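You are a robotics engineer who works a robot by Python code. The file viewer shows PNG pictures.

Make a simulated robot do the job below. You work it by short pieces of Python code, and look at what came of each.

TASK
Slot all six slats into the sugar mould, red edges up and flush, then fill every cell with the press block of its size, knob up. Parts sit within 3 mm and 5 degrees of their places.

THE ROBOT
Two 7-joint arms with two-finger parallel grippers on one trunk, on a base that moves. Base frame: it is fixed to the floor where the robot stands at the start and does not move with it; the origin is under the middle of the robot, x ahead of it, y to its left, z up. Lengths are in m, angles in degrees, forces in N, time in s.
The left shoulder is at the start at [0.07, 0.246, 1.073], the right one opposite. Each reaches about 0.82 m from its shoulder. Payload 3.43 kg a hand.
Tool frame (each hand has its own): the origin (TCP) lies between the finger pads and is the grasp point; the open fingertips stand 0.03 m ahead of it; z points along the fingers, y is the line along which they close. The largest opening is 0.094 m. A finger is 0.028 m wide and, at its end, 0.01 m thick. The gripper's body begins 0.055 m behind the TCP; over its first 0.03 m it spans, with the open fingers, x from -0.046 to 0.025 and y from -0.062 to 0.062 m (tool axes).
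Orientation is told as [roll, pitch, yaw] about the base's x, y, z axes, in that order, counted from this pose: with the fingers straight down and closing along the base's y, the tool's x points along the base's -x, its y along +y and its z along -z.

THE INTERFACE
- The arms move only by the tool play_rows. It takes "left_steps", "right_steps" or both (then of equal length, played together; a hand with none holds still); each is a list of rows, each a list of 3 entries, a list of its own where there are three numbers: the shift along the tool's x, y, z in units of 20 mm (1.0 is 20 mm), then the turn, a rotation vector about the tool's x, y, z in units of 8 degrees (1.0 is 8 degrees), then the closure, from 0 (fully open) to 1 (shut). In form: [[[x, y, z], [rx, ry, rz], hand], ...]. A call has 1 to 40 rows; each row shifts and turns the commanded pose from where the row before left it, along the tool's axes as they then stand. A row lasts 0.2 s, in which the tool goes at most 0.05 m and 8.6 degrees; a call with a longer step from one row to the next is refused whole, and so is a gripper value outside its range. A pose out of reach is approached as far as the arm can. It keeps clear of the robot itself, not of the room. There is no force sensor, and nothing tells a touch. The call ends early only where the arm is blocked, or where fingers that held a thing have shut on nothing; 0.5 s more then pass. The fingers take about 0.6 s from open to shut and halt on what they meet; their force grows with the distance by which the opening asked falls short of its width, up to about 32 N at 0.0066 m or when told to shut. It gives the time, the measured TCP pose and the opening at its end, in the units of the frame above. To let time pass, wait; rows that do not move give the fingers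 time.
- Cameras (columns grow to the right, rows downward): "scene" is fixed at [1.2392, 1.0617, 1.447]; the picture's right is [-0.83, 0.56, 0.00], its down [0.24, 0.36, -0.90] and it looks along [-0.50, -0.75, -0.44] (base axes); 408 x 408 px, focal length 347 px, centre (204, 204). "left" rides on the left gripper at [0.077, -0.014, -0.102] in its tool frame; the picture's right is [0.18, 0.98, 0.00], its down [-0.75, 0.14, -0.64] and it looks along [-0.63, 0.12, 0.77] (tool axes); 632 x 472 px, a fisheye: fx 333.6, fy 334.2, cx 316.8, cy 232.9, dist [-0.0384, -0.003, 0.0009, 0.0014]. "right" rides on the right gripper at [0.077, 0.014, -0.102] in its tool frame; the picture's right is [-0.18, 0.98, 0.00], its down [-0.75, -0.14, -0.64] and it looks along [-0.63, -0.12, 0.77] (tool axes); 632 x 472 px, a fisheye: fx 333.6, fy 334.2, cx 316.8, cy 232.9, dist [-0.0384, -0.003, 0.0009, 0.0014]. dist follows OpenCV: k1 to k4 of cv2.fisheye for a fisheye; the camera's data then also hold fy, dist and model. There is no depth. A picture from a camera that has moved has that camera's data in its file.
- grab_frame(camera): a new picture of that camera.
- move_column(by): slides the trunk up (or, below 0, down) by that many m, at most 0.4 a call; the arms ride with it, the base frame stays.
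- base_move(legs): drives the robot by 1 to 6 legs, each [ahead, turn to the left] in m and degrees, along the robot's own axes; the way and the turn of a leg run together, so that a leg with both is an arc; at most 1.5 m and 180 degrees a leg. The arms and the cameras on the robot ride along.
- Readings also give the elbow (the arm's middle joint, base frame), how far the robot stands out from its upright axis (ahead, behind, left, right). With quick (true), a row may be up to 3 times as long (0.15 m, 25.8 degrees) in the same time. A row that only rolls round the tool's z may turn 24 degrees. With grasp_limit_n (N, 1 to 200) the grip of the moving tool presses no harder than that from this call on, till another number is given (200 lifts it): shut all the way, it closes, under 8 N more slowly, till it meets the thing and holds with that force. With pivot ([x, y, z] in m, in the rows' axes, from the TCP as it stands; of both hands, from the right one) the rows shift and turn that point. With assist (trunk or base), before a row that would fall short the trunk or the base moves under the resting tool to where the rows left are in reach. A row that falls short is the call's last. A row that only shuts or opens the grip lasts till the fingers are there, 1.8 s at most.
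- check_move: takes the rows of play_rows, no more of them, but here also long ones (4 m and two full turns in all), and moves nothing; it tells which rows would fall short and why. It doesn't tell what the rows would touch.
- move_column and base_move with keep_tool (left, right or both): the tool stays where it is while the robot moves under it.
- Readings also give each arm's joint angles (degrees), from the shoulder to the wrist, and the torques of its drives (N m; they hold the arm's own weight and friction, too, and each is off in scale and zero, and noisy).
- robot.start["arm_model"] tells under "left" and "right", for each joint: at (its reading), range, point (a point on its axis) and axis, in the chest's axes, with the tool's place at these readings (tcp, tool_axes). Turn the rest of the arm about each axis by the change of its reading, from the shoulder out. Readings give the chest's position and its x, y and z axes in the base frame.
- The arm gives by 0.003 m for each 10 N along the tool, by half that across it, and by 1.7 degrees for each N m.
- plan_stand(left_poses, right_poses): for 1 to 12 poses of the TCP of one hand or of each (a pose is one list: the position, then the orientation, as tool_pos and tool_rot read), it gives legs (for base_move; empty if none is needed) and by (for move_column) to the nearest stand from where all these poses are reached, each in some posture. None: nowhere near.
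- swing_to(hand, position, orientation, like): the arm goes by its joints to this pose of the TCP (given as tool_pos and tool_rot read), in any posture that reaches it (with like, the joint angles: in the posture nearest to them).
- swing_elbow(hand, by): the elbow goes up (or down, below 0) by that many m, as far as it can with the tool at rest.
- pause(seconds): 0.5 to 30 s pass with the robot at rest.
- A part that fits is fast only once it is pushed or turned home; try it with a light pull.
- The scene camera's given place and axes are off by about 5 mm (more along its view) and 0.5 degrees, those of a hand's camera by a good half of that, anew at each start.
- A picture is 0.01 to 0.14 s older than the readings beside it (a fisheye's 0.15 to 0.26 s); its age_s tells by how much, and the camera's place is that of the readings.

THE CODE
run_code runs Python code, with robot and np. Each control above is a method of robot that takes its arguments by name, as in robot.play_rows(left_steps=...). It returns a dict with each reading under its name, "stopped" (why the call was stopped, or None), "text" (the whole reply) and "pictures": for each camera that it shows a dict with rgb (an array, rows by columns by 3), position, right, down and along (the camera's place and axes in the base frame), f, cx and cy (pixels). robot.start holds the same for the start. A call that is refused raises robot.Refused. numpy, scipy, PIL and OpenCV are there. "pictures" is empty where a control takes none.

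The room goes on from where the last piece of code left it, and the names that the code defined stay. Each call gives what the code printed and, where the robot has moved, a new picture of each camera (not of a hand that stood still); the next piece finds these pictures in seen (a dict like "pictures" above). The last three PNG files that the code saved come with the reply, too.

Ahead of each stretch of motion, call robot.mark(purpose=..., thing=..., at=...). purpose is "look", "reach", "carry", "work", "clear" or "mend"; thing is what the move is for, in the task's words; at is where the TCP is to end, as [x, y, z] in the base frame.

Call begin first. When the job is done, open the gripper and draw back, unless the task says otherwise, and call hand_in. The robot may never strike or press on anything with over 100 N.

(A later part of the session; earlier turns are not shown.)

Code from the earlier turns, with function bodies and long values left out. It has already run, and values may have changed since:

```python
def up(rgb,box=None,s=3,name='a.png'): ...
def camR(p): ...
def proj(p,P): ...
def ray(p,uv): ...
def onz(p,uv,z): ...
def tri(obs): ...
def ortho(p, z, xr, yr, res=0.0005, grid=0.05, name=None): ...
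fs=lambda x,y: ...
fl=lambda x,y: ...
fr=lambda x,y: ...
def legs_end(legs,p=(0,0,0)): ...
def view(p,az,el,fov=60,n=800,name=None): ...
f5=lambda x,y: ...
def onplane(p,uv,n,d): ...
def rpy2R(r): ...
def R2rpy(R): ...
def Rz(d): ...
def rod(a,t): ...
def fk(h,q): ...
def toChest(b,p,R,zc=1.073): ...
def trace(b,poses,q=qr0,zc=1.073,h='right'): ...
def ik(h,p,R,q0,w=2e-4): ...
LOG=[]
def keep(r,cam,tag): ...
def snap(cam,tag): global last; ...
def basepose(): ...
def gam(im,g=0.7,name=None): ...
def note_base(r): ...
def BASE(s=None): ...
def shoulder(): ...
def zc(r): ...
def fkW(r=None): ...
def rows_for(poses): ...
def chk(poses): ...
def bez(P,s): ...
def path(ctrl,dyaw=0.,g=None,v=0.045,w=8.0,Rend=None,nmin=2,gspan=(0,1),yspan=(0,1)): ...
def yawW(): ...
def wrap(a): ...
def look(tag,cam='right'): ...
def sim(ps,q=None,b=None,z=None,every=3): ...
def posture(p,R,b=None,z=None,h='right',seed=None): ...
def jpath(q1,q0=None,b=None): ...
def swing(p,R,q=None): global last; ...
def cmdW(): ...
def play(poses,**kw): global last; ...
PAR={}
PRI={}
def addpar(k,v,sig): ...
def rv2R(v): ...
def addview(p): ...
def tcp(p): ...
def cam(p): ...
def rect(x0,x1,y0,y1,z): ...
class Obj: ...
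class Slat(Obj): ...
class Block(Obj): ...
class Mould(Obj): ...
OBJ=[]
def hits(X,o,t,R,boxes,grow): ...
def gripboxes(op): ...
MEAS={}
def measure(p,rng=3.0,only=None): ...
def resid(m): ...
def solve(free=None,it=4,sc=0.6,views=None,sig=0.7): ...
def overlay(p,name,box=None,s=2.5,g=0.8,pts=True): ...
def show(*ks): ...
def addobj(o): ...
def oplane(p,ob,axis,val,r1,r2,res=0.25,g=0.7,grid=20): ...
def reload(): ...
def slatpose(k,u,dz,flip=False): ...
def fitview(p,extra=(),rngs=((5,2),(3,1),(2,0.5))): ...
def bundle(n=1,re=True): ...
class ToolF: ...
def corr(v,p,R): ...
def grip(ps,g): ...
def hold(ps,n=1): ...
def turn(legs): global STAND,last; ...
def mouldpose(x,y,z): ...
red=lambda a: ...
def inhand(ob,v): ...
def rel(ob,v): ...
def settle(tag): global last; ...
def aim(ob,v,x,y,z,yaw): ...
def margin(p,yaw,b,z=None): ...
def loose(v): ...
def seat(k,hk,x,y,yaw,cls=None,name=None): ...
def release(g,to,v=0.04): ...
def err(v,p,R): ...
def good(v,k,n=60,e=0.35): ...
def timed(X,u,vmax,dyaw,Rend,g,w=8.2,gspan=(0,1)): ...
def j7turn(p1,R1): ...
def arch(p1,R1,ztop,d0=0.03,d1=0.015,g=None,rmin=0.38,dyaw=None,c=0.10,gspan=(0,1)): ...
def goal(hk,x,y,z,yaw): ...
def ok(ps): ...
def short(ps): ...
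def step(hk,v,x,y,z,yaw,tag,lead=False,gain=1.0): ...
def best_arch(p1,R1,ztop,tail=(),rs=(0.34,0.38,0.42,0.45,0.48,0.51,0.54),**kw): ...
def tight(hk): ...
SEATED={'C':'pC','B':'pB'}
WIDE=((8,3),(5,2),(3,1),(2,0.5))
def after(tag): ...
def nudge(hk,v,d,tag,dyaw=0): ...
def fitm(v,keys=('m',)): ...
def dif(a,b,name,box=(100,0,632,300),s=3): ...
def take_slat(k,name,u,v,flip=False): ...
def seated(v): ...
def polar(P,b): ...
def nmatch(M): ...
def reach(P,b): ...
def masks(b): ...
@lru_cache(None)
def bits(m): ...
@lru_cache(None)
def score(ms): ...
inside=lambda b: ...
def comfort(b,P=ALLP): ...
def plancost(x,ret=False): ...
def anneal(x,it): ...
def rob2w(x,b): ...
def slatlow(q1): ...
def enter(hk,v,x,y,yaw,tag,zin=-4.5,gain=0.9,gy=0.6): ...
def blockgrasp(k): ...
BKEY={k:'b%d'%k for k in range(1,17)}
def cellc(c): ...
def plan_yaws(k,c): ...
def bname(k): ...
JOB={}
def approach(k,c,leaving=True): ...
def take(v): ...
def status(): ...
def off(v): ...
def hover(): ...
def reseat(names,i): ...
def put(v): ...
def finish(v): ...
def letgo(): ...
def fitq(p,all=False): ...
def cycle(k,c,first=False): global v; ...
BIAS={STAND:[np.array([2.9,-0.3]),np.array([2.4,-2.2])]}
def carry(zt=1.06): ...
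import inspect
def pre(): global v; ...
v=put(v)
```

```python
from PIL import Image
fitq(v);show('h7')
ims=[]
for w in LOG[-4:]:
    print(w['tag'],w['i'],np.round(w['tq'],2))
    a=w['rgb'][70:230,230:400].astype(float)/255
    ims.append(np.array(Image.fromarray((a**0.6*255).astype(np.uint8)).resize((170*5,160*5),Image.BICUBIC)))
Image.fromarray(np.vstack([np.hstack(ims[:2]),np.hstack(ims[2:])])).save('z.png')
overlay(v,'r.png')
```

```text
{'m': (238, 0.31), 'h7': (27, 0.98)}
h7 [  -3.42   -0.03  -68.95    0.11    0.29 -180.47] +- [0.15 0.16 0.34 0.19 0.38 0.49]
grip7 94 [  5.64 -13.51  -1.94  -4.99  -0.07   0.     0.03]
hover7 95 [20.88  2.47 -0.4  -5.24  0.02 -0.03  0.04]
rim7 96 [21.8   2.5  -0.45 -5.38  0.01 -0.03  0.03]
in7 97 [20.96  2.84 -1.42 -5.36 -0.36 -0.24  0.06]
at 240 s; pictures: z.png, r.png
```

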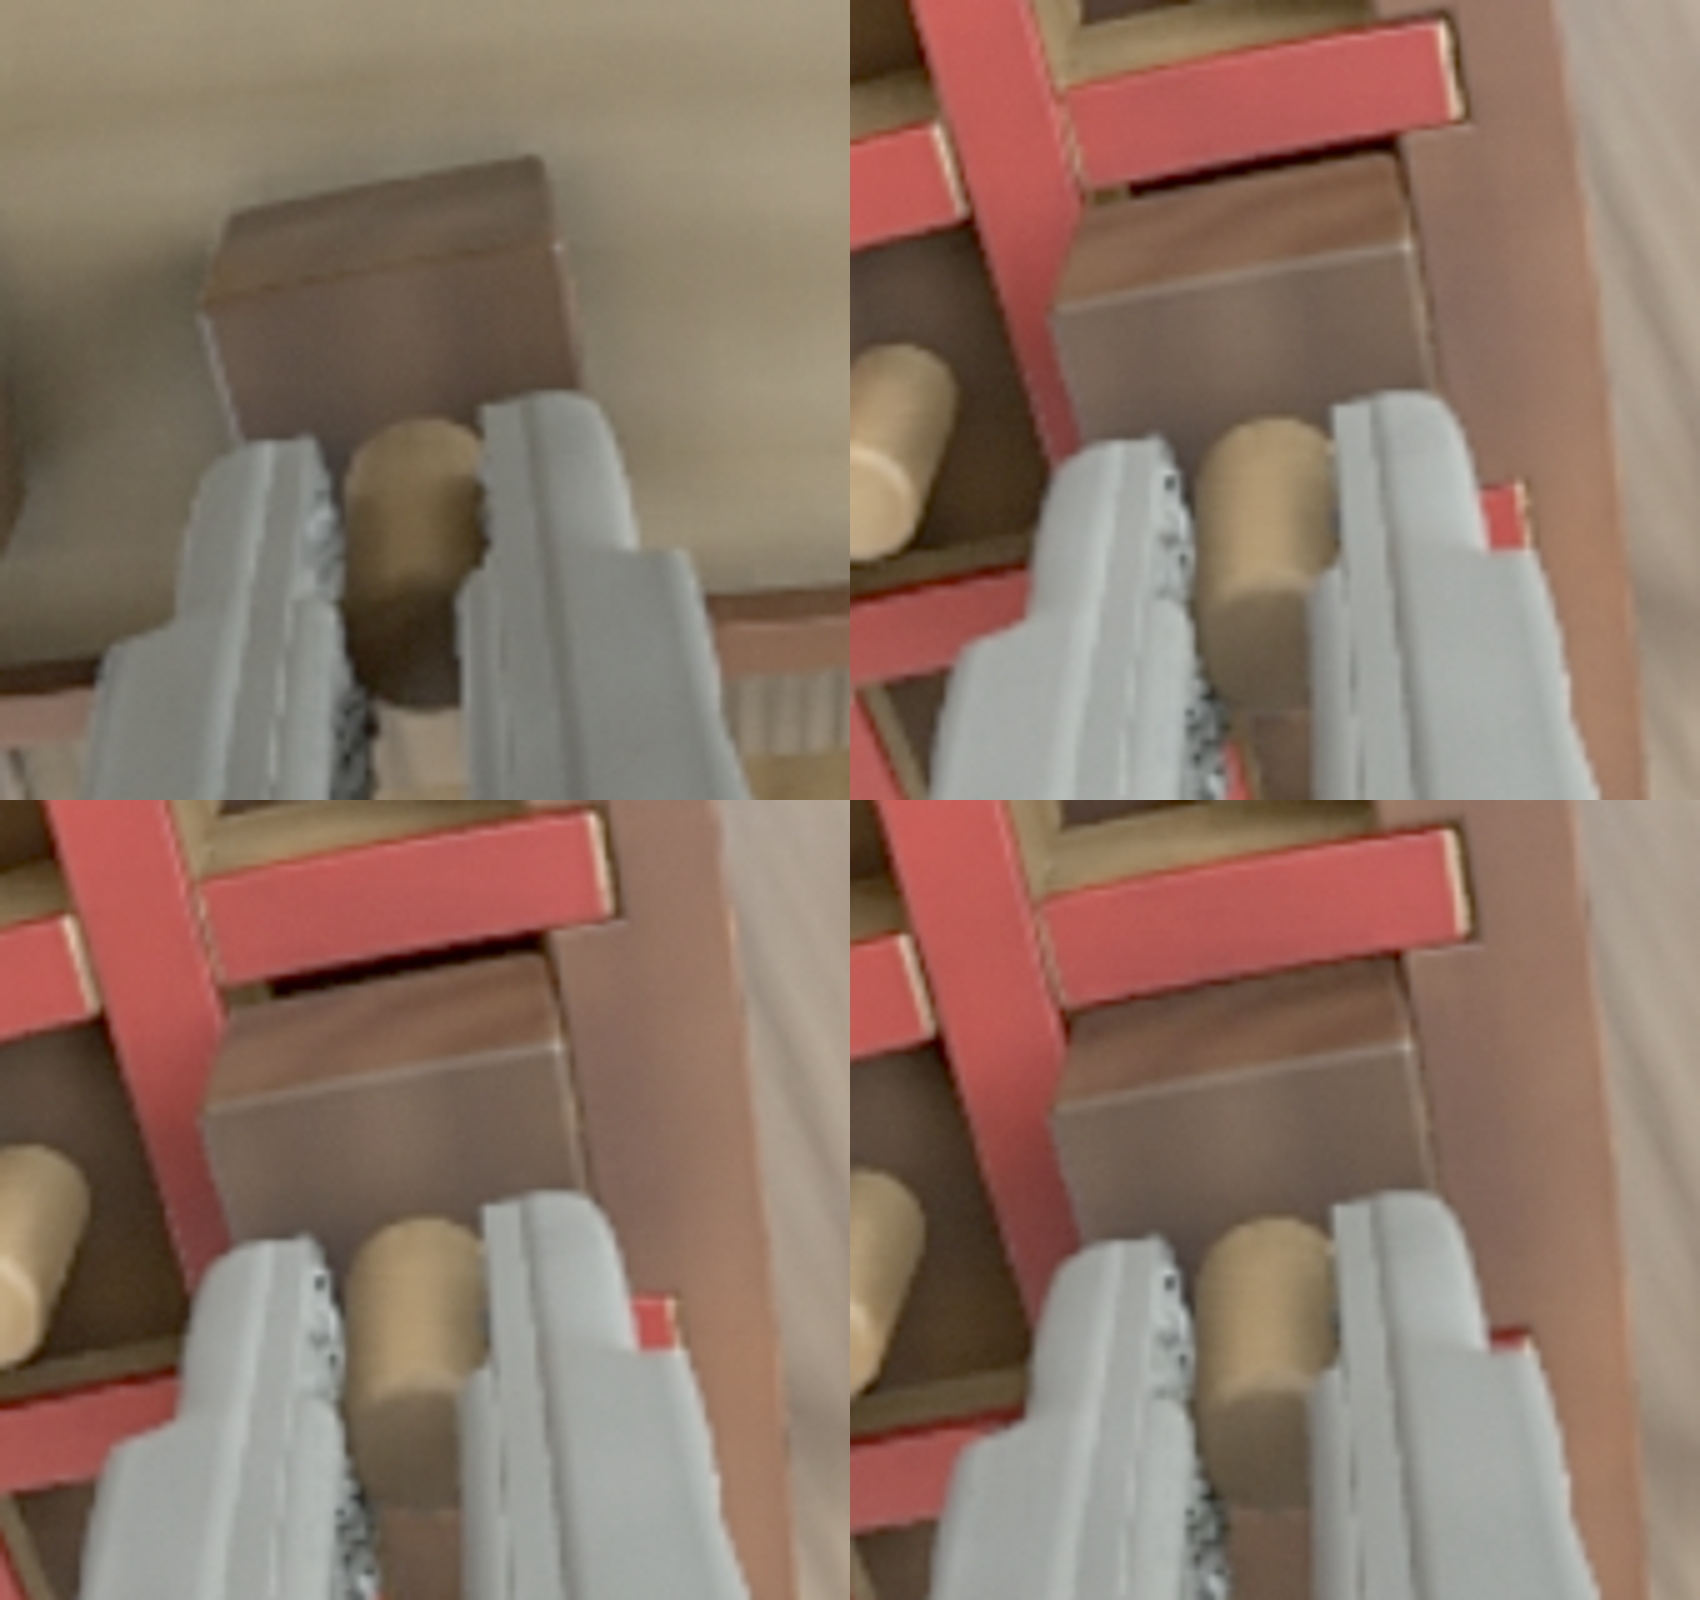

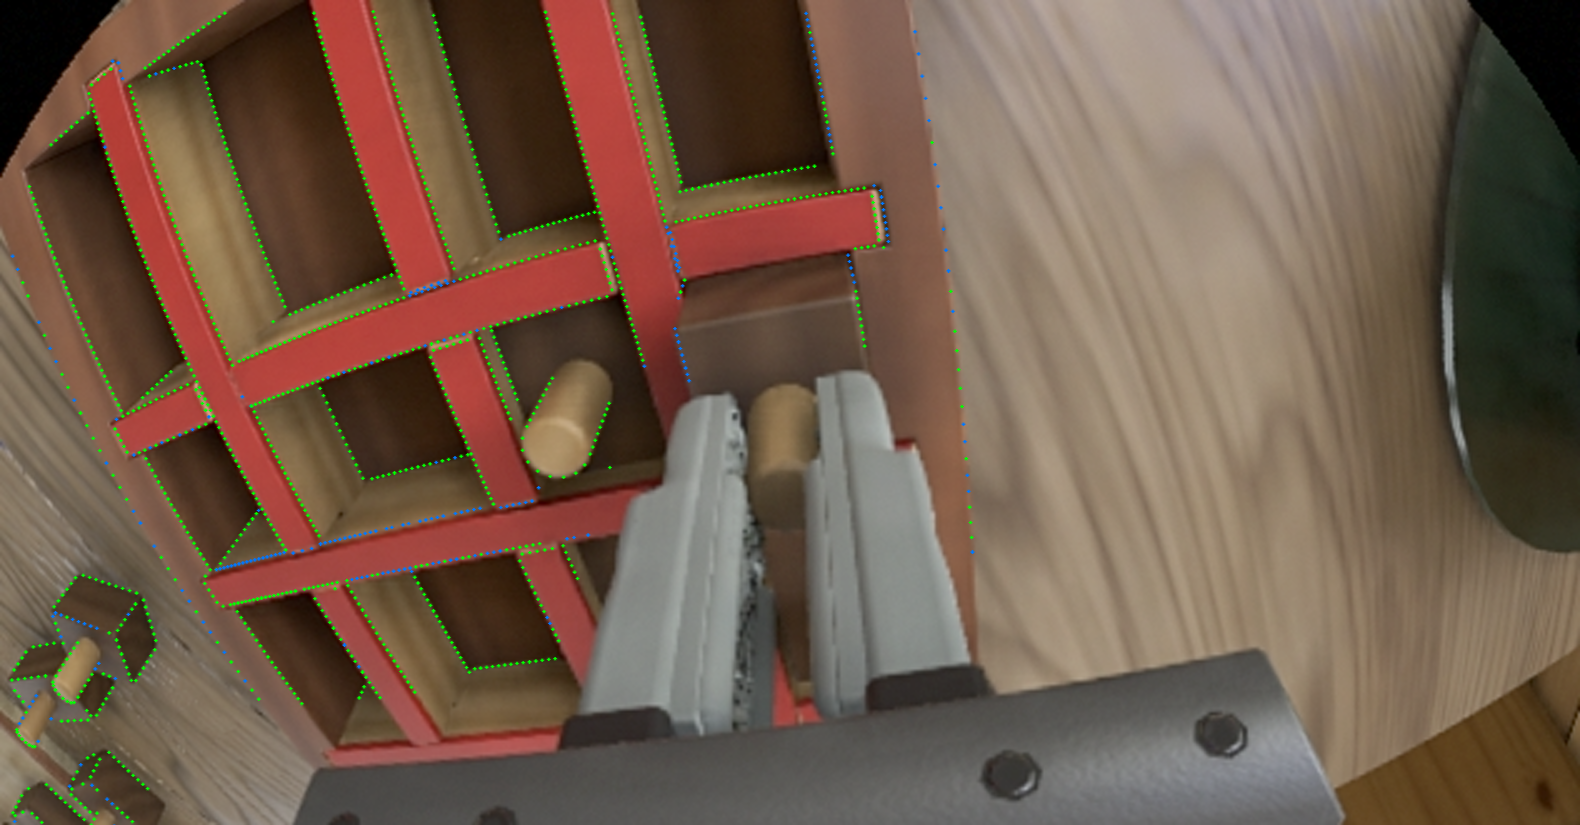

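```python
PAR['h7'][:]=PRI['h7'][0];PRI['h7'][1][:]=[0.3,0.3,0.3,0.2,0.3,1.5]
for w in LOG[-3:]: MEAS.pop((w['i'],'h7'),None)
for w in LOG[-3:]:
    fitview(w,['h7'],((2,0.7),(2,0.5)));fitq(w);show('h7');print(off(w).round(2))
def hover():
    global v
    k,hk=JOB['k'],JOB['hk'];PRI[hk][1][:]=[0.4,0.3,0.3,0.2,0.3,1.5]
    reseat('CBEFDA',len(LOG));v=settle('hover%d'%k);fitview(v,(),WIDE);MEAS.pop((v['i'],hk),None)
    e=fitview(v,[hk]+list(SEATED.values())+[o.key for o in OBJ if o.kind=='mould' and isinstance(o,Block)],((2,0.7),(2,0.5),(2,0.5)))
    fitq(v);show(hk);print('hover',round(e,2),off(v).round(2),PAR['v%d'%v['i']].round(2))
    assert good(v,'m',60,0.5) and good(v,hk,25,0.6) and np.abs(PAR['v%d'%v['i']][:3]).max()<5 and abs(PAR[hk][0]-PRI[hk][0][0])<1.0;return v
print(BIAS)
```

```text
{'m': (255, 0.25), 'h7': (81, 0.13)}
h7 [  -1.26   -0.04  -68.96    0.02    0.23 -180.03] +- [0.13 0.17 0.27 0.19 0.25 0.47]
[-1.44  0.06  9.36  0.23 -0.09 -0.51]
    {'m': (242, 0.28), 'h7': (80, 0.13)}
h7 [  -1.3    -0.04  -68.88    0.01    0.24 -180.04] +- [0.11 0.14 0.26 0.18 0.22 0.36]
[ 1.29  0.31  2.4   0.24 -0.06 -0.02]
    {'m': (238, 0.31), 'h7': (54, 0.17)}
h7 [  -1.33   -0.04  -68.78    0.02    0.24 -180.05] +- [0.11 0.13 0.25 0.17 0.21 0.34]
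[ 0.99  0.62 -4.43 -0.07 -0.15  0.33]
{8: [array([ 2.9, -0.3]), array([ 2.4, -2.2]), array([ 3.2321, -0.2339]), array([-0.499 , -0.7621])]}
at 240 s; pictures: none, as the robot has not moved
```

```python
BIAS[8][-1]=BIAS[8][-1]+[1.9,0]
v=LOG[-1];v=finish(v)
if JOB['home']: cycle(11,(3,3))
```

```text
off [ 0.99  0.62 -4.43 -0.07 -0.15  0.33]
  t 241.3 cmd [ 0.8187 -0.4584  0.9827] fk-cmd [-0.9  2.   0.4] q [137, -11, 8, 76, 21, -70, 106] open 0.0132 zc 1.132  
>> home7 0.22 [ -23.2    84.01  -34.84   -0.01   -0.05 -179.66]
   off [  1.03  -0.17 -34.84  -0.01  -0.05   0.34]
    {'m': (175, 0.37), 'h7': (12, 0.6)}
HOME
  t 242.4 cmd [ 0.8187 -0.4584  0.9827] fk-cmd [-1.1  1.7  0.9] q [137, -11, 8, 76, 21, -70, 106] open 0.0323 zc 1.132  
block 11 cell (3, 3) turn 26 then -26, j7 -35 91
arch rmin 0.38 23 rows [(0.34, False), (0.38, False)]
  t 247.6 cmd [0.6462 0.3569 1.0107] fk-cmd [0.  3.  0.4] q [153, 37, -108, 96, 62, -75, -60] open 0.0323 zc 1.132  
pre 0.3 [-0.01 -0.05  0.18] [ 0.89  0.37  0.01 -0.04 -0.03  0.01]
    {'b11': (116, 0.66)}
Traceback (most recent call last):
  File "code91", line 3, in <module>
    if JOB['home']: cycle(11,(3,3))
                    ~~~~~^^^^^^^^^^
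  File "code82", line 12, in cycle
    v=approach(k,c,not first);v=take(v);v=carry();overlay(v,'m.png');v=put(v)
  File "code78", line 27, in approach
    robot.mark(purpose='reach',thing=bname(k),at=gp.tolist());play(ps);return pre()
                                                                              ~~~^^
  File "code88", line 4, in pre
    assert good(v,bk,60,0.58) and np.abs(PAR['v%d'%v['i']][:3]).max()<5,'block not where expected';return v
           ^^^^^^^^^^^^^^^^^^^^^^^^^^^^^^^^^^^^^^^^^^^^^^^^^^^^^^^^^^^^
AssertionError: block not where expected
at 248 s; pictures: scene, right
```

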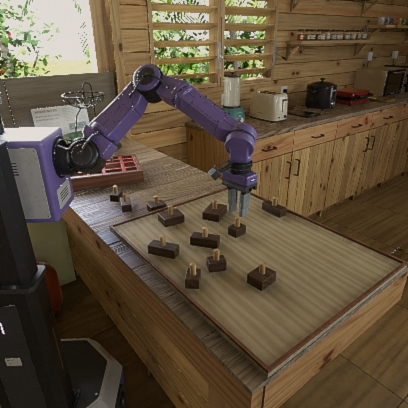

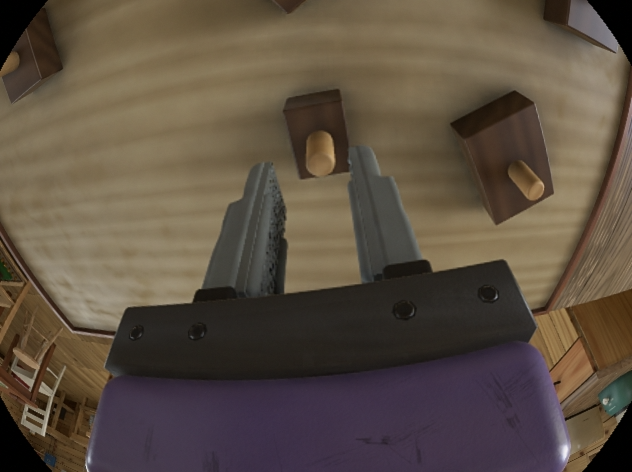

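```python
overlay(v,'r.png');show('b11');print([k for k in PAR if not k.startswith('v')])
a=v['rgb'][70:230,230:400].astype(float)/255
Image.fromarray((a**0.6*255).astype(np.uint8)).resize((170*6,160*6),Image.BICUBIC).save('z.png')
```

```text
b11 [646.18 356.86  10.12] +- [0.07 0.08 0.26]
['he_right', 'he_left', 'he_scene', 'z', 'slat', 'blk', 'dimL', 'dimS', 'mdim', 'b1', 'size1', 'b2', 'size2', 'b3', 'size3', 'b4', 'size4', 'b5', 'size5', 'b6', 'size6', 'b7', 'size7', 'b8', 'size8', 'b9', 'size9', 'b10', 'size10', 'b11', 'size11', 'b12', 'size12', 'b13', 'size13', 'b14', 'size14', 'b15', 'size15', 'b16', 'size16', 'sC', 'sD', 'sE', 'sB', 'sA', 'sF', 'm', 'in_scene', 'in_left', 'in_right', 'hC', 'hC2', 'pC', 'sB2', 'hB', 'hB2', 'pB', 'hE', 'hE2', 'pC_29', 'pC_35', 'pB_35', 'pE', 'hF', 'hF2', 'pC_51', 'pB_51', 'pE_51', 'pF', 'hD', 'hD2', 'pC_61', 'pB_61', 'pE_61', 'pF_61', 'pD', 'hA', 'hA2', 'pC_72', 'pB_72', 'pE_72', 'pF_72', 'pD_72', 'pA', 'h2', 'pC_77', 'pB_77', 'pE_77', 'pF_77', 'pD_77', 'pA_77', 'p2', 'h6', 'pC_83', 'pB_83', 'pE_83', 'pF_83', 'pD_83', 'pA_83', 'p6', 'h1', 'pC_89', 'pB_89', 'pE_89', 'pF_89', 'pD_89', 'pA_89', 'p1', 'h7', 'pC_95', 'pB_95', 'pE_95', 'pF_95', 'pD_95', 'pA_95', 'p7']
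at 248 s; pictures: r.png, z.png
```

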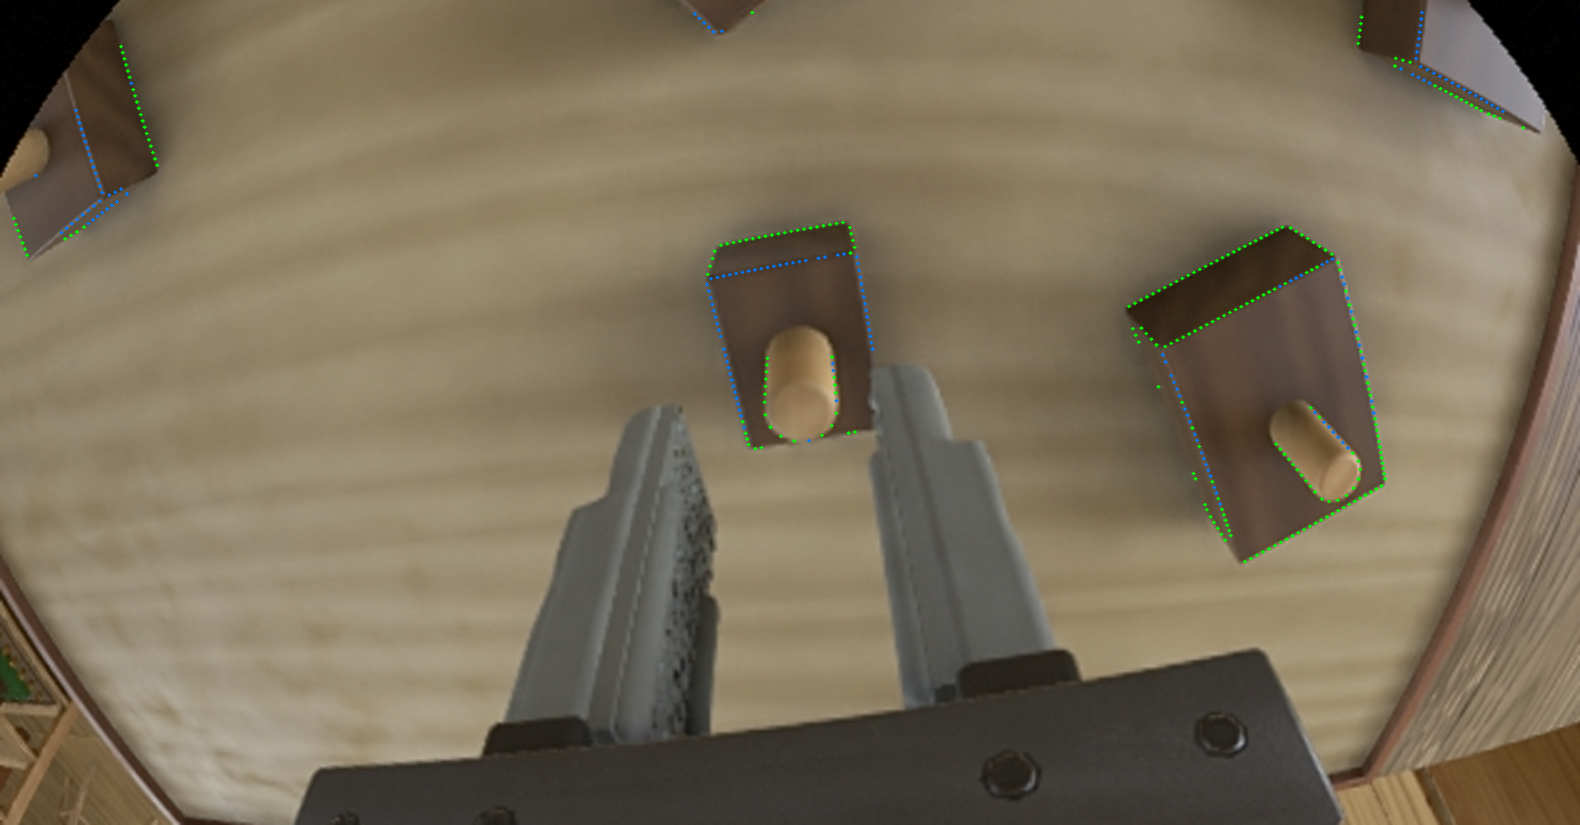

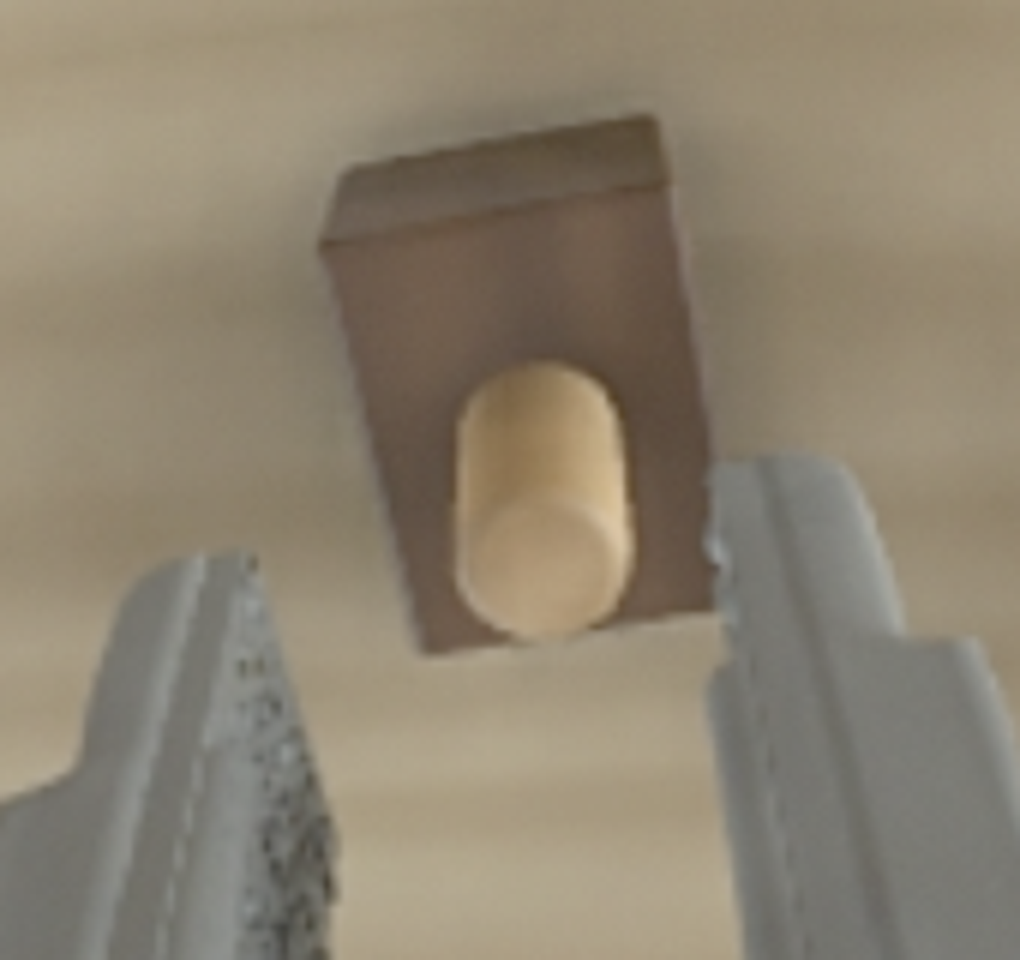

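```python
def pre():
    global v
    k=JOB['k'];bk=BKEY[k];v=settle('pre%d'%k);x0=PAR[bk].copy();fitview(v,(),WIDE);e=fitview(v,[bk],((3,1),(2,0.5)));print('pre',round(e,2),(PAR[bk]-x0).round(2),PAR['v%d'%v['i']].round(2));fitq(v)
    assert (good(v,bk,60,0.5) or good(v,bk,90,0.78)) and np.abs(PAR['v%d'%v['i']][:3]).max()<5,'block not where expected';return v
v=take(v);v=carry();overlay(v,'m.png');v=put(v)
```

```text
target in tool [-1.66  2.08 34.82] [-0.31 -0.22 -0.28]
  t 249.1 cmd [0.645  0.3547 0.9759] fk-cmd [1.1 3.8 2.3] q [153, 40, -106, 97, 62, -70, -62] open 0.0323 zc 1.132  
  t 249.7 cmd [0.645  0.3547 0.9759] fk-cmd [0.8 3.  1.8] q [154, 40, -106, 97, 62, -70, -63] open 0.0134 zc 1.132  
    {'b11': (57, 0.4)}
in hand [  0.95   0.25 -70.9   -0.12   0.12 179.94]
arch rmin 0.38 23 rows [(0.34, False), (0.38, False)]
  t 255.2 cmd [ 0.6839 -0.421   1.0298] fk-cmd [-1.2  3.5 -1.3] q [132, -12, -19, 66, 48, -84, 86] open 0.0134 zc 1.132  
    {'m': (252, 0.25), 'h11': (74, 0.22)}
h11 [  0.85  -0.08 -70.8   -0.11   0.06 179.64] +- [0.14 0.18 0.28 0.19 0.26 0.52]
hover 0.18 [-0.54 -1.27  8.01  0.15  0.11 -0.46] [ 0.06 -0.72  0.95 -0.   -0.01  0.  ]
  t 256.5 cmd [ 0.683  -0.4218  1.0239] fk-cmd [-0.8  2.7 -0.4] q [132, -12, -19, 66, 47, -83, 85] open 0.0134 zc 1.132  
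>> rim11 0.2 [ 119.03   85.11    3.17    0.05    0.15 -179.58]
   off [-0.82  0.77  3.17  0.05  0.15  0.42]
  t 258.2 cmd [ 0.6825 -0.421   1.0163] fk-cmd [-0.6  3.2 -0.7] q [131, -12, -19, 67, 47, -82, 84] open 0.0134 zc 1.132  
>> in11 0.21 [ 119.85   84.09   -4.66    0.09    0.18 -179.79]
   off [ 0.   -0.25 -4.66  0.09  0.18  0.21]
  t 259.8 cmd [ 0.6823 -0.421   0.9849] fk-cmd [-1.7  2.6  0.7] q [128, -12, -19, 67, 47, -78, 83] open 0.0134 zc 1.132  
>> home11 0.23 [120.07  84.69 -34.77  -0.04  -0.3  179.72]
   off [  0.21   0.34 -34.77  -0.04  -0.3   -0.28]
    {'m': (237, 0.29), 'h11': (8, 0.28)}
HOME
at 260 s; pictures: scene, right, m.png
```

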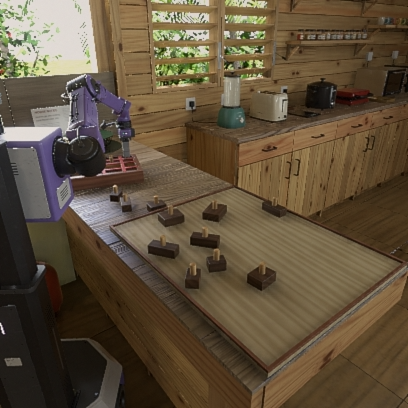

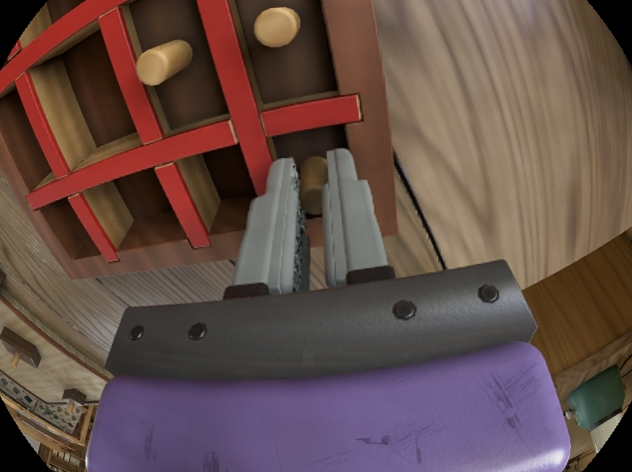

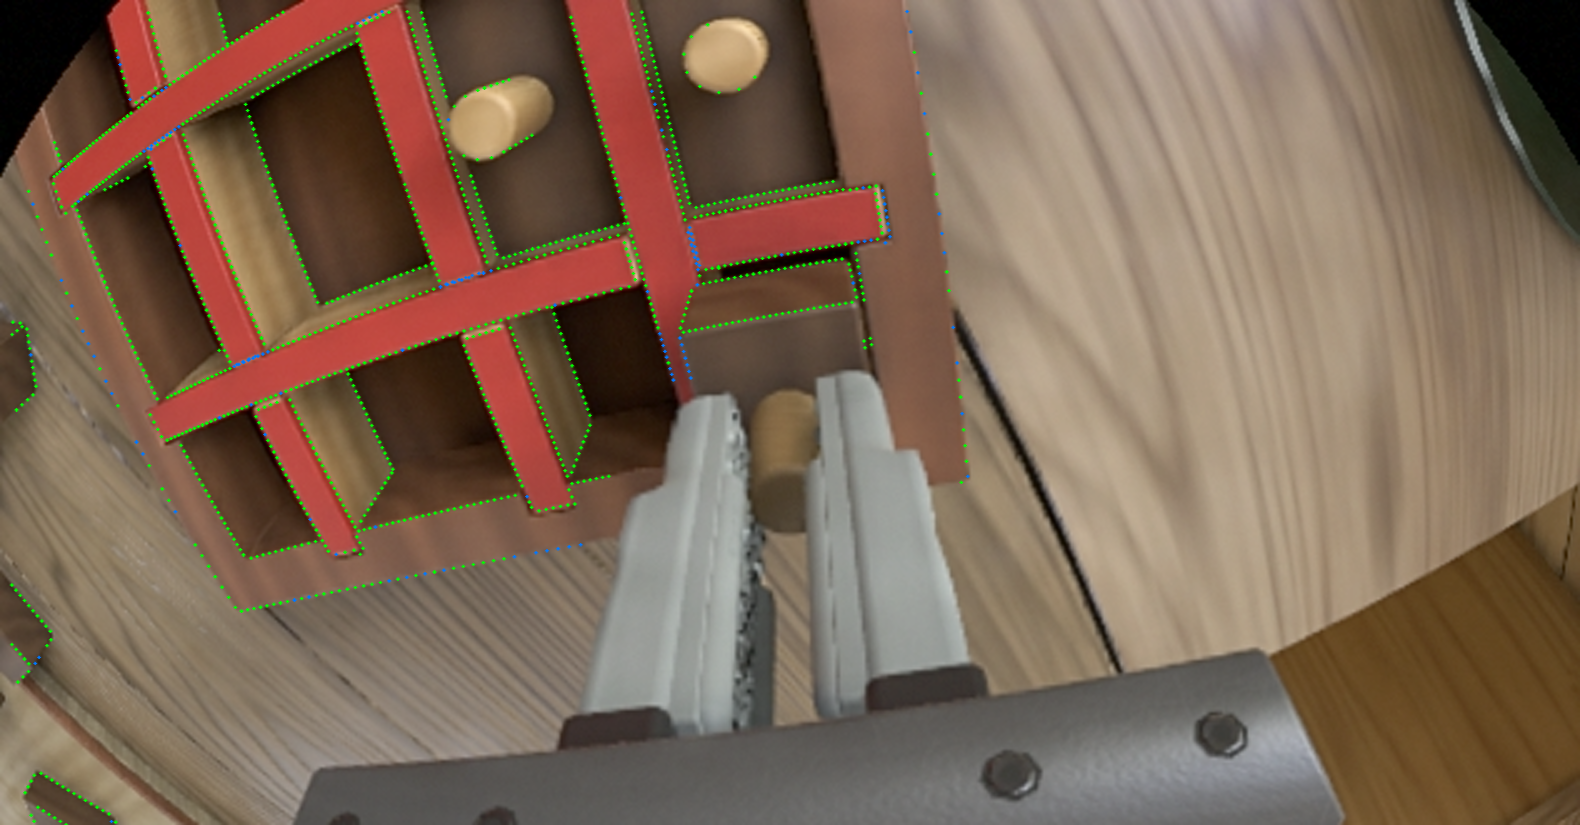

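```python
cycle(8,(0,3))
```

```text
t 260.8 cmd [ 0.6823 -0.421   0.9849] fk-cmd [-1.4  2.4 -1.2] q [128, -12, -19, 67, 46, -78, 83] open 0.0323 zc 1.132  
block 8 cell (0, 3) turn 20 then 70, j7 -22 16
arch rmin 0.38 21 rows [(0.34, False), (0.38, False)]
  t 265.5 cmd [0.4496 0.3145 1.0107] fk-cmd [-0.5  3.6  1.1] q [154, 58, -88, 44, 52, -93, -12] open 0.0323 zc 1.132  
pre 0.29 [-0.   -0.04 -0.08] [ 0.53 -0.41  0.49 -0.   -0.   -0.  ]
    {'b8': (137, 0.24)}
target in tool [-0.78  3.9  36.14] [-0.26 -0.1  -0.22]
  t 267.1 cmd [0.4491 0.3106 0.9746] fk-cmd [-0.6  4.3  1.7] q [152, 60, -85, 47, 50, -87, -15] open 0.0323 zc 1.132  
  t 267.6 cmd [0.4491 0.3106 0.9746] fk-cmd [-0.3  5.2  1.5] q [152, 60, -85, 47, 50, -87, -15] open 0.0137 zc 1.132  
    {'b8': (141, 0.21)}
in hand [ -0.37  -0.06 -69.74  -0.06   0.07 -90.2 ]
arch rmin 0.38 25 rows [(0.34, False), (0.38, False)]
  t 273.2 cmd [ 0.8959 -0.4818  1.0286] fk-cmd [-1.2  3.2 -1. ] q [140, -13, 19, 73, 19, -77, 30] open 0.0136 zc 1.132  
    {'m': (223, 0.21), 'h8': (156, 0.24)}
h8 [ -0.55  -0.11 -69.81  -0.04   0.06 -90.14] +- [0.11 0.09 0.21 0.19 0.27 0.2 ]
hover 0.17 [-0.79 -0.73  7.82 -0.17  0.17  0.02] [ 0.12 -1.11  0.02  0.02  0.03  0.01]
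  t 274.5 cmd [ 0.8953 -0.4821  1.023 ] fk-cmd [-2.   2.6  0.4] q [139, -12, 20, 73, 17, -77, 30] open 0.0136 zc 1.132  
>> rim8 0.22 [-102.13   84.36    3.43   -0.23    0.14    0.07]
   off [-0.26  0.27  3.43 -0.23  0.14  0.07]
  t 276.1 cmd [ 0.8952 -0.4818  1.015 ] fk-cmd [-1.   3.   0.7] q [139, -12, 20, 74, 17, -76, 30] open 0.0136 zc 1.132  
>> in8 0.24 [-102.35   83.84   -3.71   -0.16    0.14    0.19]
   off [-0.48 -0.25 -3.71 -0.16  0.14  0.19]
NOT HOME
at 277 s; pictures: scene, right, m.png
```

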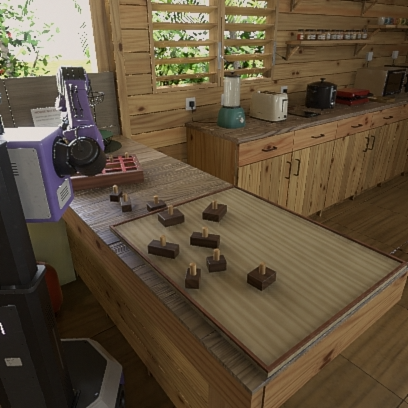

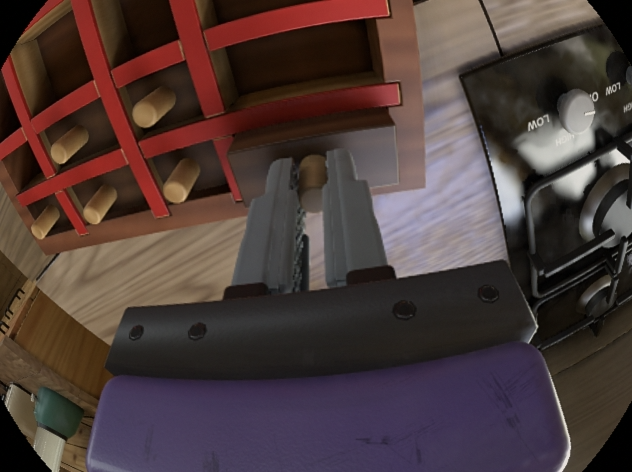

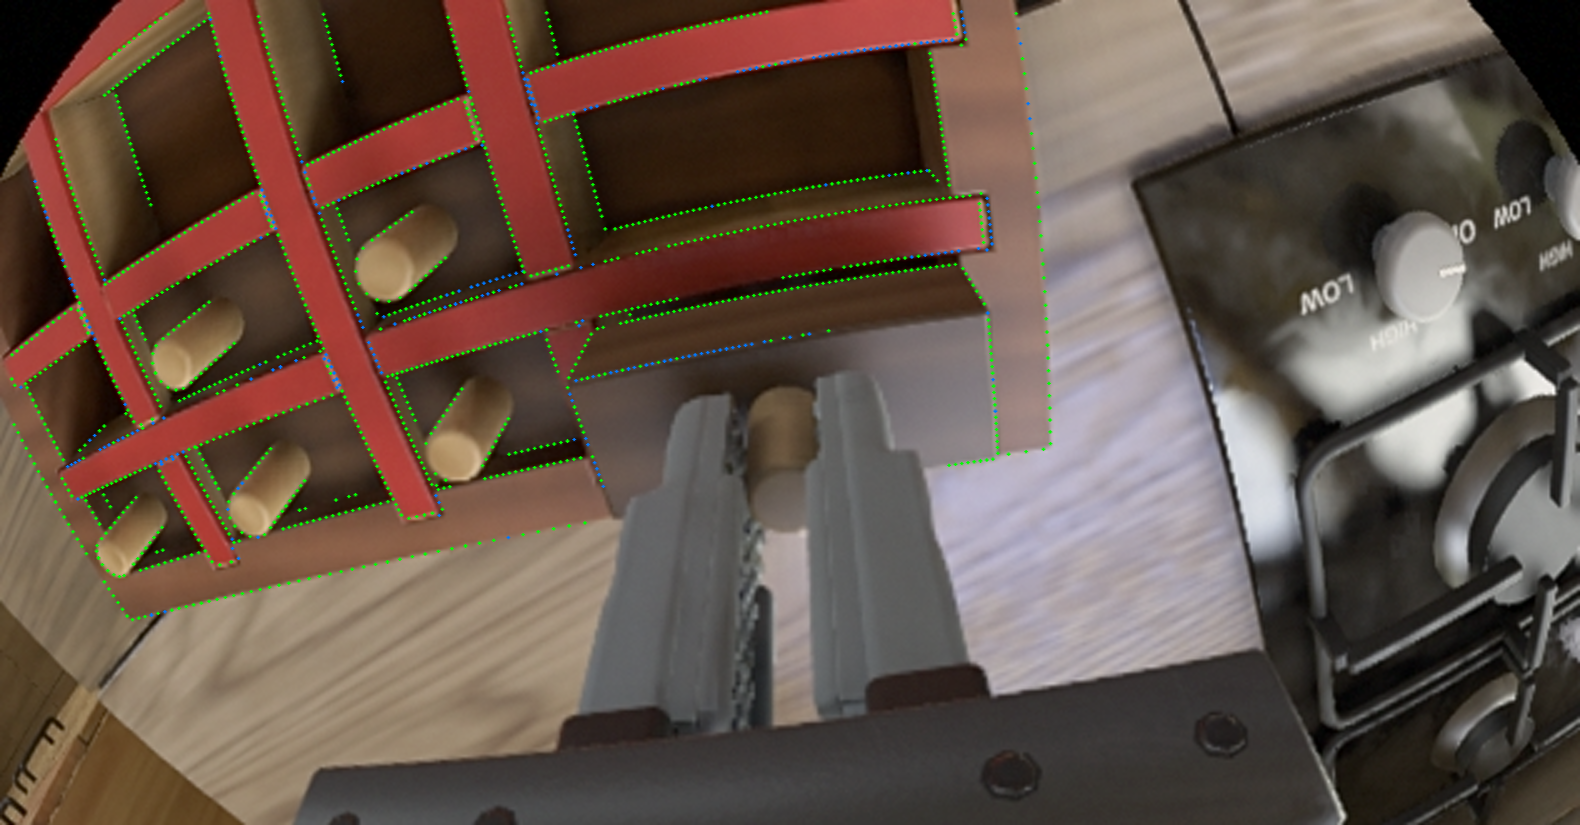

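```python
def zoom4(r=(80,220),c=(210,420),s=4):
    ims=[]
    for w in LOG[-4:]:
        print(w['tag'],w['i'],np.round(w['tq'],2))
        a=w['rgb'][r[0]:r[1],c[0]:c[1]].astype(float)/255
        ims.append(np.array(Image.fromarray((a**0.6*255).astype(np.uint8)).resize(((c[1]-c[0])*s,(r[1]-r[0])*s),Image.BICUBIC)))
    Image.fromarray(np.vstack([np.hstack(ims[:2]),np.hstack(ims[2:])])).save('z.png')
fitq(v);show('h8');zoom4()
```

```text
{'m': (217, 0.21), 'h8': (103, 0.68)}
h8 [ -0.67  -0.2  -69.48  -0.05   0.12 -89.96] +- [0.08 0.07 0.15 0.18 0.24 0.14]
grip8 106 [  3.27 -14.85  -2.77  -4.79  -0.08   0.03   0.03]
hover8 107 [20.76  3.8   0.79 -5.14  0.   -0.03  0.06]
rim8 108 [20.8   3.59  1.04 -5.38  0.03 -0.02  0.02]
in8 109 [20.71  3.66  0.84 -5.31 -0.01 -0.02  0.05]
at 277 s; pictures: z.png
```

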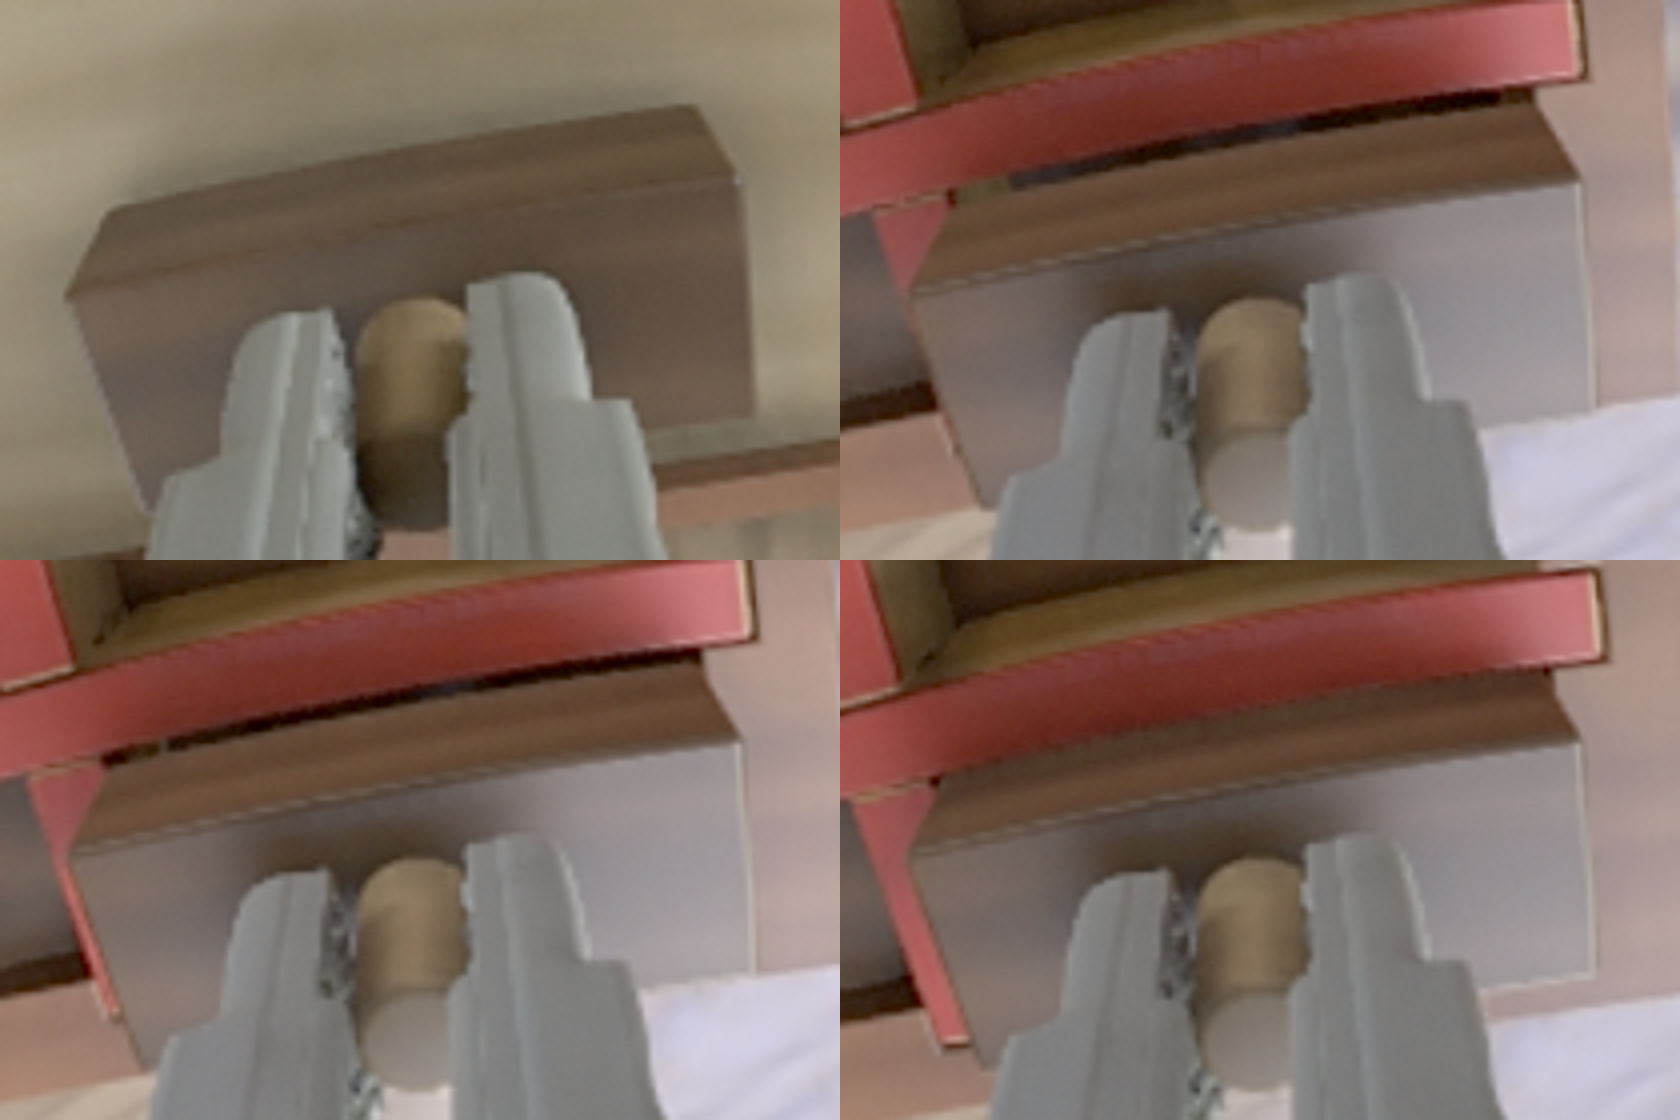

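```python
import cv2
from scipy import ndimage as ndi
def knobrow(w):
    a=w['rgb'][142:168,308:320].astype(float).mean(1);s=a[:,0]+a[:,1]-2*a[:,2]
    s=s/(a.sum(1)+30);g=np.gradient(ndi.gaussian_filter1d(s,0.8));i=int(np.argmax(g[1:-1]))+1
    return 142+i+0.5*(g[i-1]-g[i+1])/(g[i-1]-2*g[i]+g[i+1])
print([(w['tag'],round(knobrow(w),2)) for w in LOG[-34:] if w['cam']=='right' and not w['tag'].startswith('pre')])
def finish(v):
    k,c,hk,cy=JOB['k'],JOB['c'],JOB['hk'],JOB['cy'];x,y=cellc(c);o=off(v);JOB['home']=False
    w0=[w for w in LOG if w['tag']=='rim%d'%k][-1];sl=knobrow(v)-knobrow(w0);print('   off',o.round(2),'slip px',round(sl,2),'dtq',(np.array(v['tq'])-w0['tq']).round(2))
    if o[2]<-2.5 and np.abs(o[3:5]).max()<1.0 and (good(v,hk,20,0.6) or (good(v,hk,20,0.9) and abs(sl)<0.6)):
        v=step(hk,v,x,y,-36.0,cy,'home%d'%k,gain=0.6);o=off(v);print('   off',o.round(2),'dtq',(np.array(v['tq'])-w0['tq']).round(2));fitq(v)
        JOB['home']=bool(o[2]<-33.3 and np.abs(o[:2]).max()<2)
    print('HOME' if JOB['home'] else 'NOT HOME');return v
v=finish(v)
if JOB['home']: cycle(9,(0,1))
```

```text
[('grip2', np.float64(154.18)), ('hover2', np.float64(153.35)), ('rim2', np.float64(153.35)), ('in2', np.float64(153.35)), ('home2', np.float64(154.06)), ('grip6', np.float64(155.1)), ('hover6', np.float64(151.43)), ('rim6', np.float64(151.26)), ('in6', np.float64(151.35)), ('home6', np.float64(151.69)), ('grip1', np.float64(155.86)), ('hover1', np.float64(153.16)), ('rim1', np.float64(153.23)), ('in1', np.float64(153.27)), ('home1', np.float64(153.69)), ('grip7', np.float64(151.88)), ('hover7', np.float64(151.7)), ('rim7', np.float64(151.78)), ('in7', np.float64(151.49)), ('home7', np.float64(152.12)), ('grip11', np.float64(154.92)), ('hover11', np.float64(154.37)), ('rim11',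 np.float64(154.32)), ('in11', np.float64(154.26)), ('home11', np.float64(154.5)), ('grip8', np.float64(152.84)), ('hover8', np.float64(144.35)), ('rim8', np.float64(144.98)), ('in8', np.float64(145.07))]
   off [-0.48 -0.25 -3.71 -0.16  0.14  0.19] slip px 0.09 dtq [-0.09  0.07 -0.2   0.07 -0.04  0.    0.03]
  t 277.8 cmd [ 0.8951 -0.4817  0.9828] fk-cmd [-1.4  2.7  1.2] q [137, -13, 19, 75, 15, -70, 28] open 0.0136 zc 1.132  
>> home8 0.3 [-101.74   83.9   -35.21    0.24    0.02    0.17]
   off [  0.13  -0.19 -35.21   0.24   0.02   0.17] dtq [-2.69 -0.52 -0.53  1.67 -0.16 -0.05  0.04]
    {'m': (233, 0.24), 'h8': (45, 0.6)}
HOME
  t 279.4 cmd [ 0.8951 -0.4817  0.9828] fk-cmd [-0.8  3.4 -0.1] q [137, -13, 19, 76, 15, -70, 28] open 0.0314 zc 1.132  
block 9 cell (0, 1) turn -40 then 130, j7 -39 -60
arch rmin 0.38 22 rows [(0.34, False), (0.38, False)]
  t 284.5 cmd [0.6329 0.2215 1.0107] fk-cmd [-0.2  3.7  2.4] q [155, 17, -91, 113, 48, -64, -68] open 0.0314 zc 1.132  
pre 0.26 [ 0.02 -0.02 -0.01] [ 0.66 -0.3   1.3  -0.01 -0.05 -0.03]
    {'b9': (178, 0.62)}
target in tool [-2.51  1.78 37.6 ] [-0.13 -0.11  0.05]
  t 286.1 cmd [0.6319 0.2186 0.9731] fk-cmd [-0.8  3.1  2.2] q [155, 21, -88, 114, 48, -57, -71] open 0.0314 zc 1.132  
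  t 286.6 cmd [0.6319 0.2186 0.9731] fk-cmd [-0.7  3.5  1.5] q [155, 21, -88, 114, 48, -57, -70] open 0.0141 zc 1.132  
    {'b9': (163, 0.94)}
in hand [  -0.76    0.01  -68.32    0.07   -0.19 -179.67]
arch rmin 0.42 23 rows [(0.34, True), (0.38, False), (0.42, False)]
  t 291.8 cmd [ 0.926  -0.3778  1.0272] fk-cmd [ 0.3  2.6 -0.6] q [160, -8, 23, 104, 16, -64, -63] open 0.0141 zc 1.132  
    {'m': (284, 0.23), 'h9': (157, 0.42)}
h9 [  -0.97    0.05  -68.06    0.06   -0.16 -179.65] +- [0.11 0.13 0.24 0.19 0.25 0.26]
hover 0.21 [-1.4  -0.16  8.53 -0.31 -0.08 -0.3 ] [ 0.2  -0.33  0.07  0.01 -0.    0.04]
  t 293.0 cmd [ 0.9248 -0.3772  1.0208] fk-cmd [0.6 2.7 0.1] q [159, -8, 23, 105, 16, -62, -64] open 0.0141 zc 1.132  
>> rim9 0.26 [-101.64  -24.41    2.65    0.24   -0.01   -0.23]
   off [ 0.28 -0.1   2.65  0.24 -0.01 -0.23]
  t 294.6 cmd [ 0.925  -0.3773  1.0137] fk-cmd [0.2 1.9 0.5] q [158, -9, 23, 105, 15, -60, -64] open 0.0141 zc 1.132  
>> in9 0.26 [-101.69  -23.99   -4.47    0.29   -0.     -0.32]
   off [ 0.23  0.32 -4.47  0.29 -0.   -0.32] slip px 0.09 dtq [-0.45  0.04 -0.09  0.12 -0.04  0.    0.  ]
  t 296.3 cmd [ 0.9251 -0.3775  0.9822] fk-cmd [-0.7  2.5  0.8] q [155, -10, 22, 106, 13, -55, -66] open 0.0141 zc 1.132  
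>> home9 0.26 [-101.03  -24.12  -35.53    0.34    0.18   -0.28]
   off [  0.9    0.19 -35.53   0.34   0.18  -0.28] dtq [-0.19  0.29  0.09  0.98 -0.04 -0.1   0.  ]
    {'m': (266, 0.19), 'h9': (61, 0.36)}
HOME
at 297 s; pictures: scene, right, m.png
```

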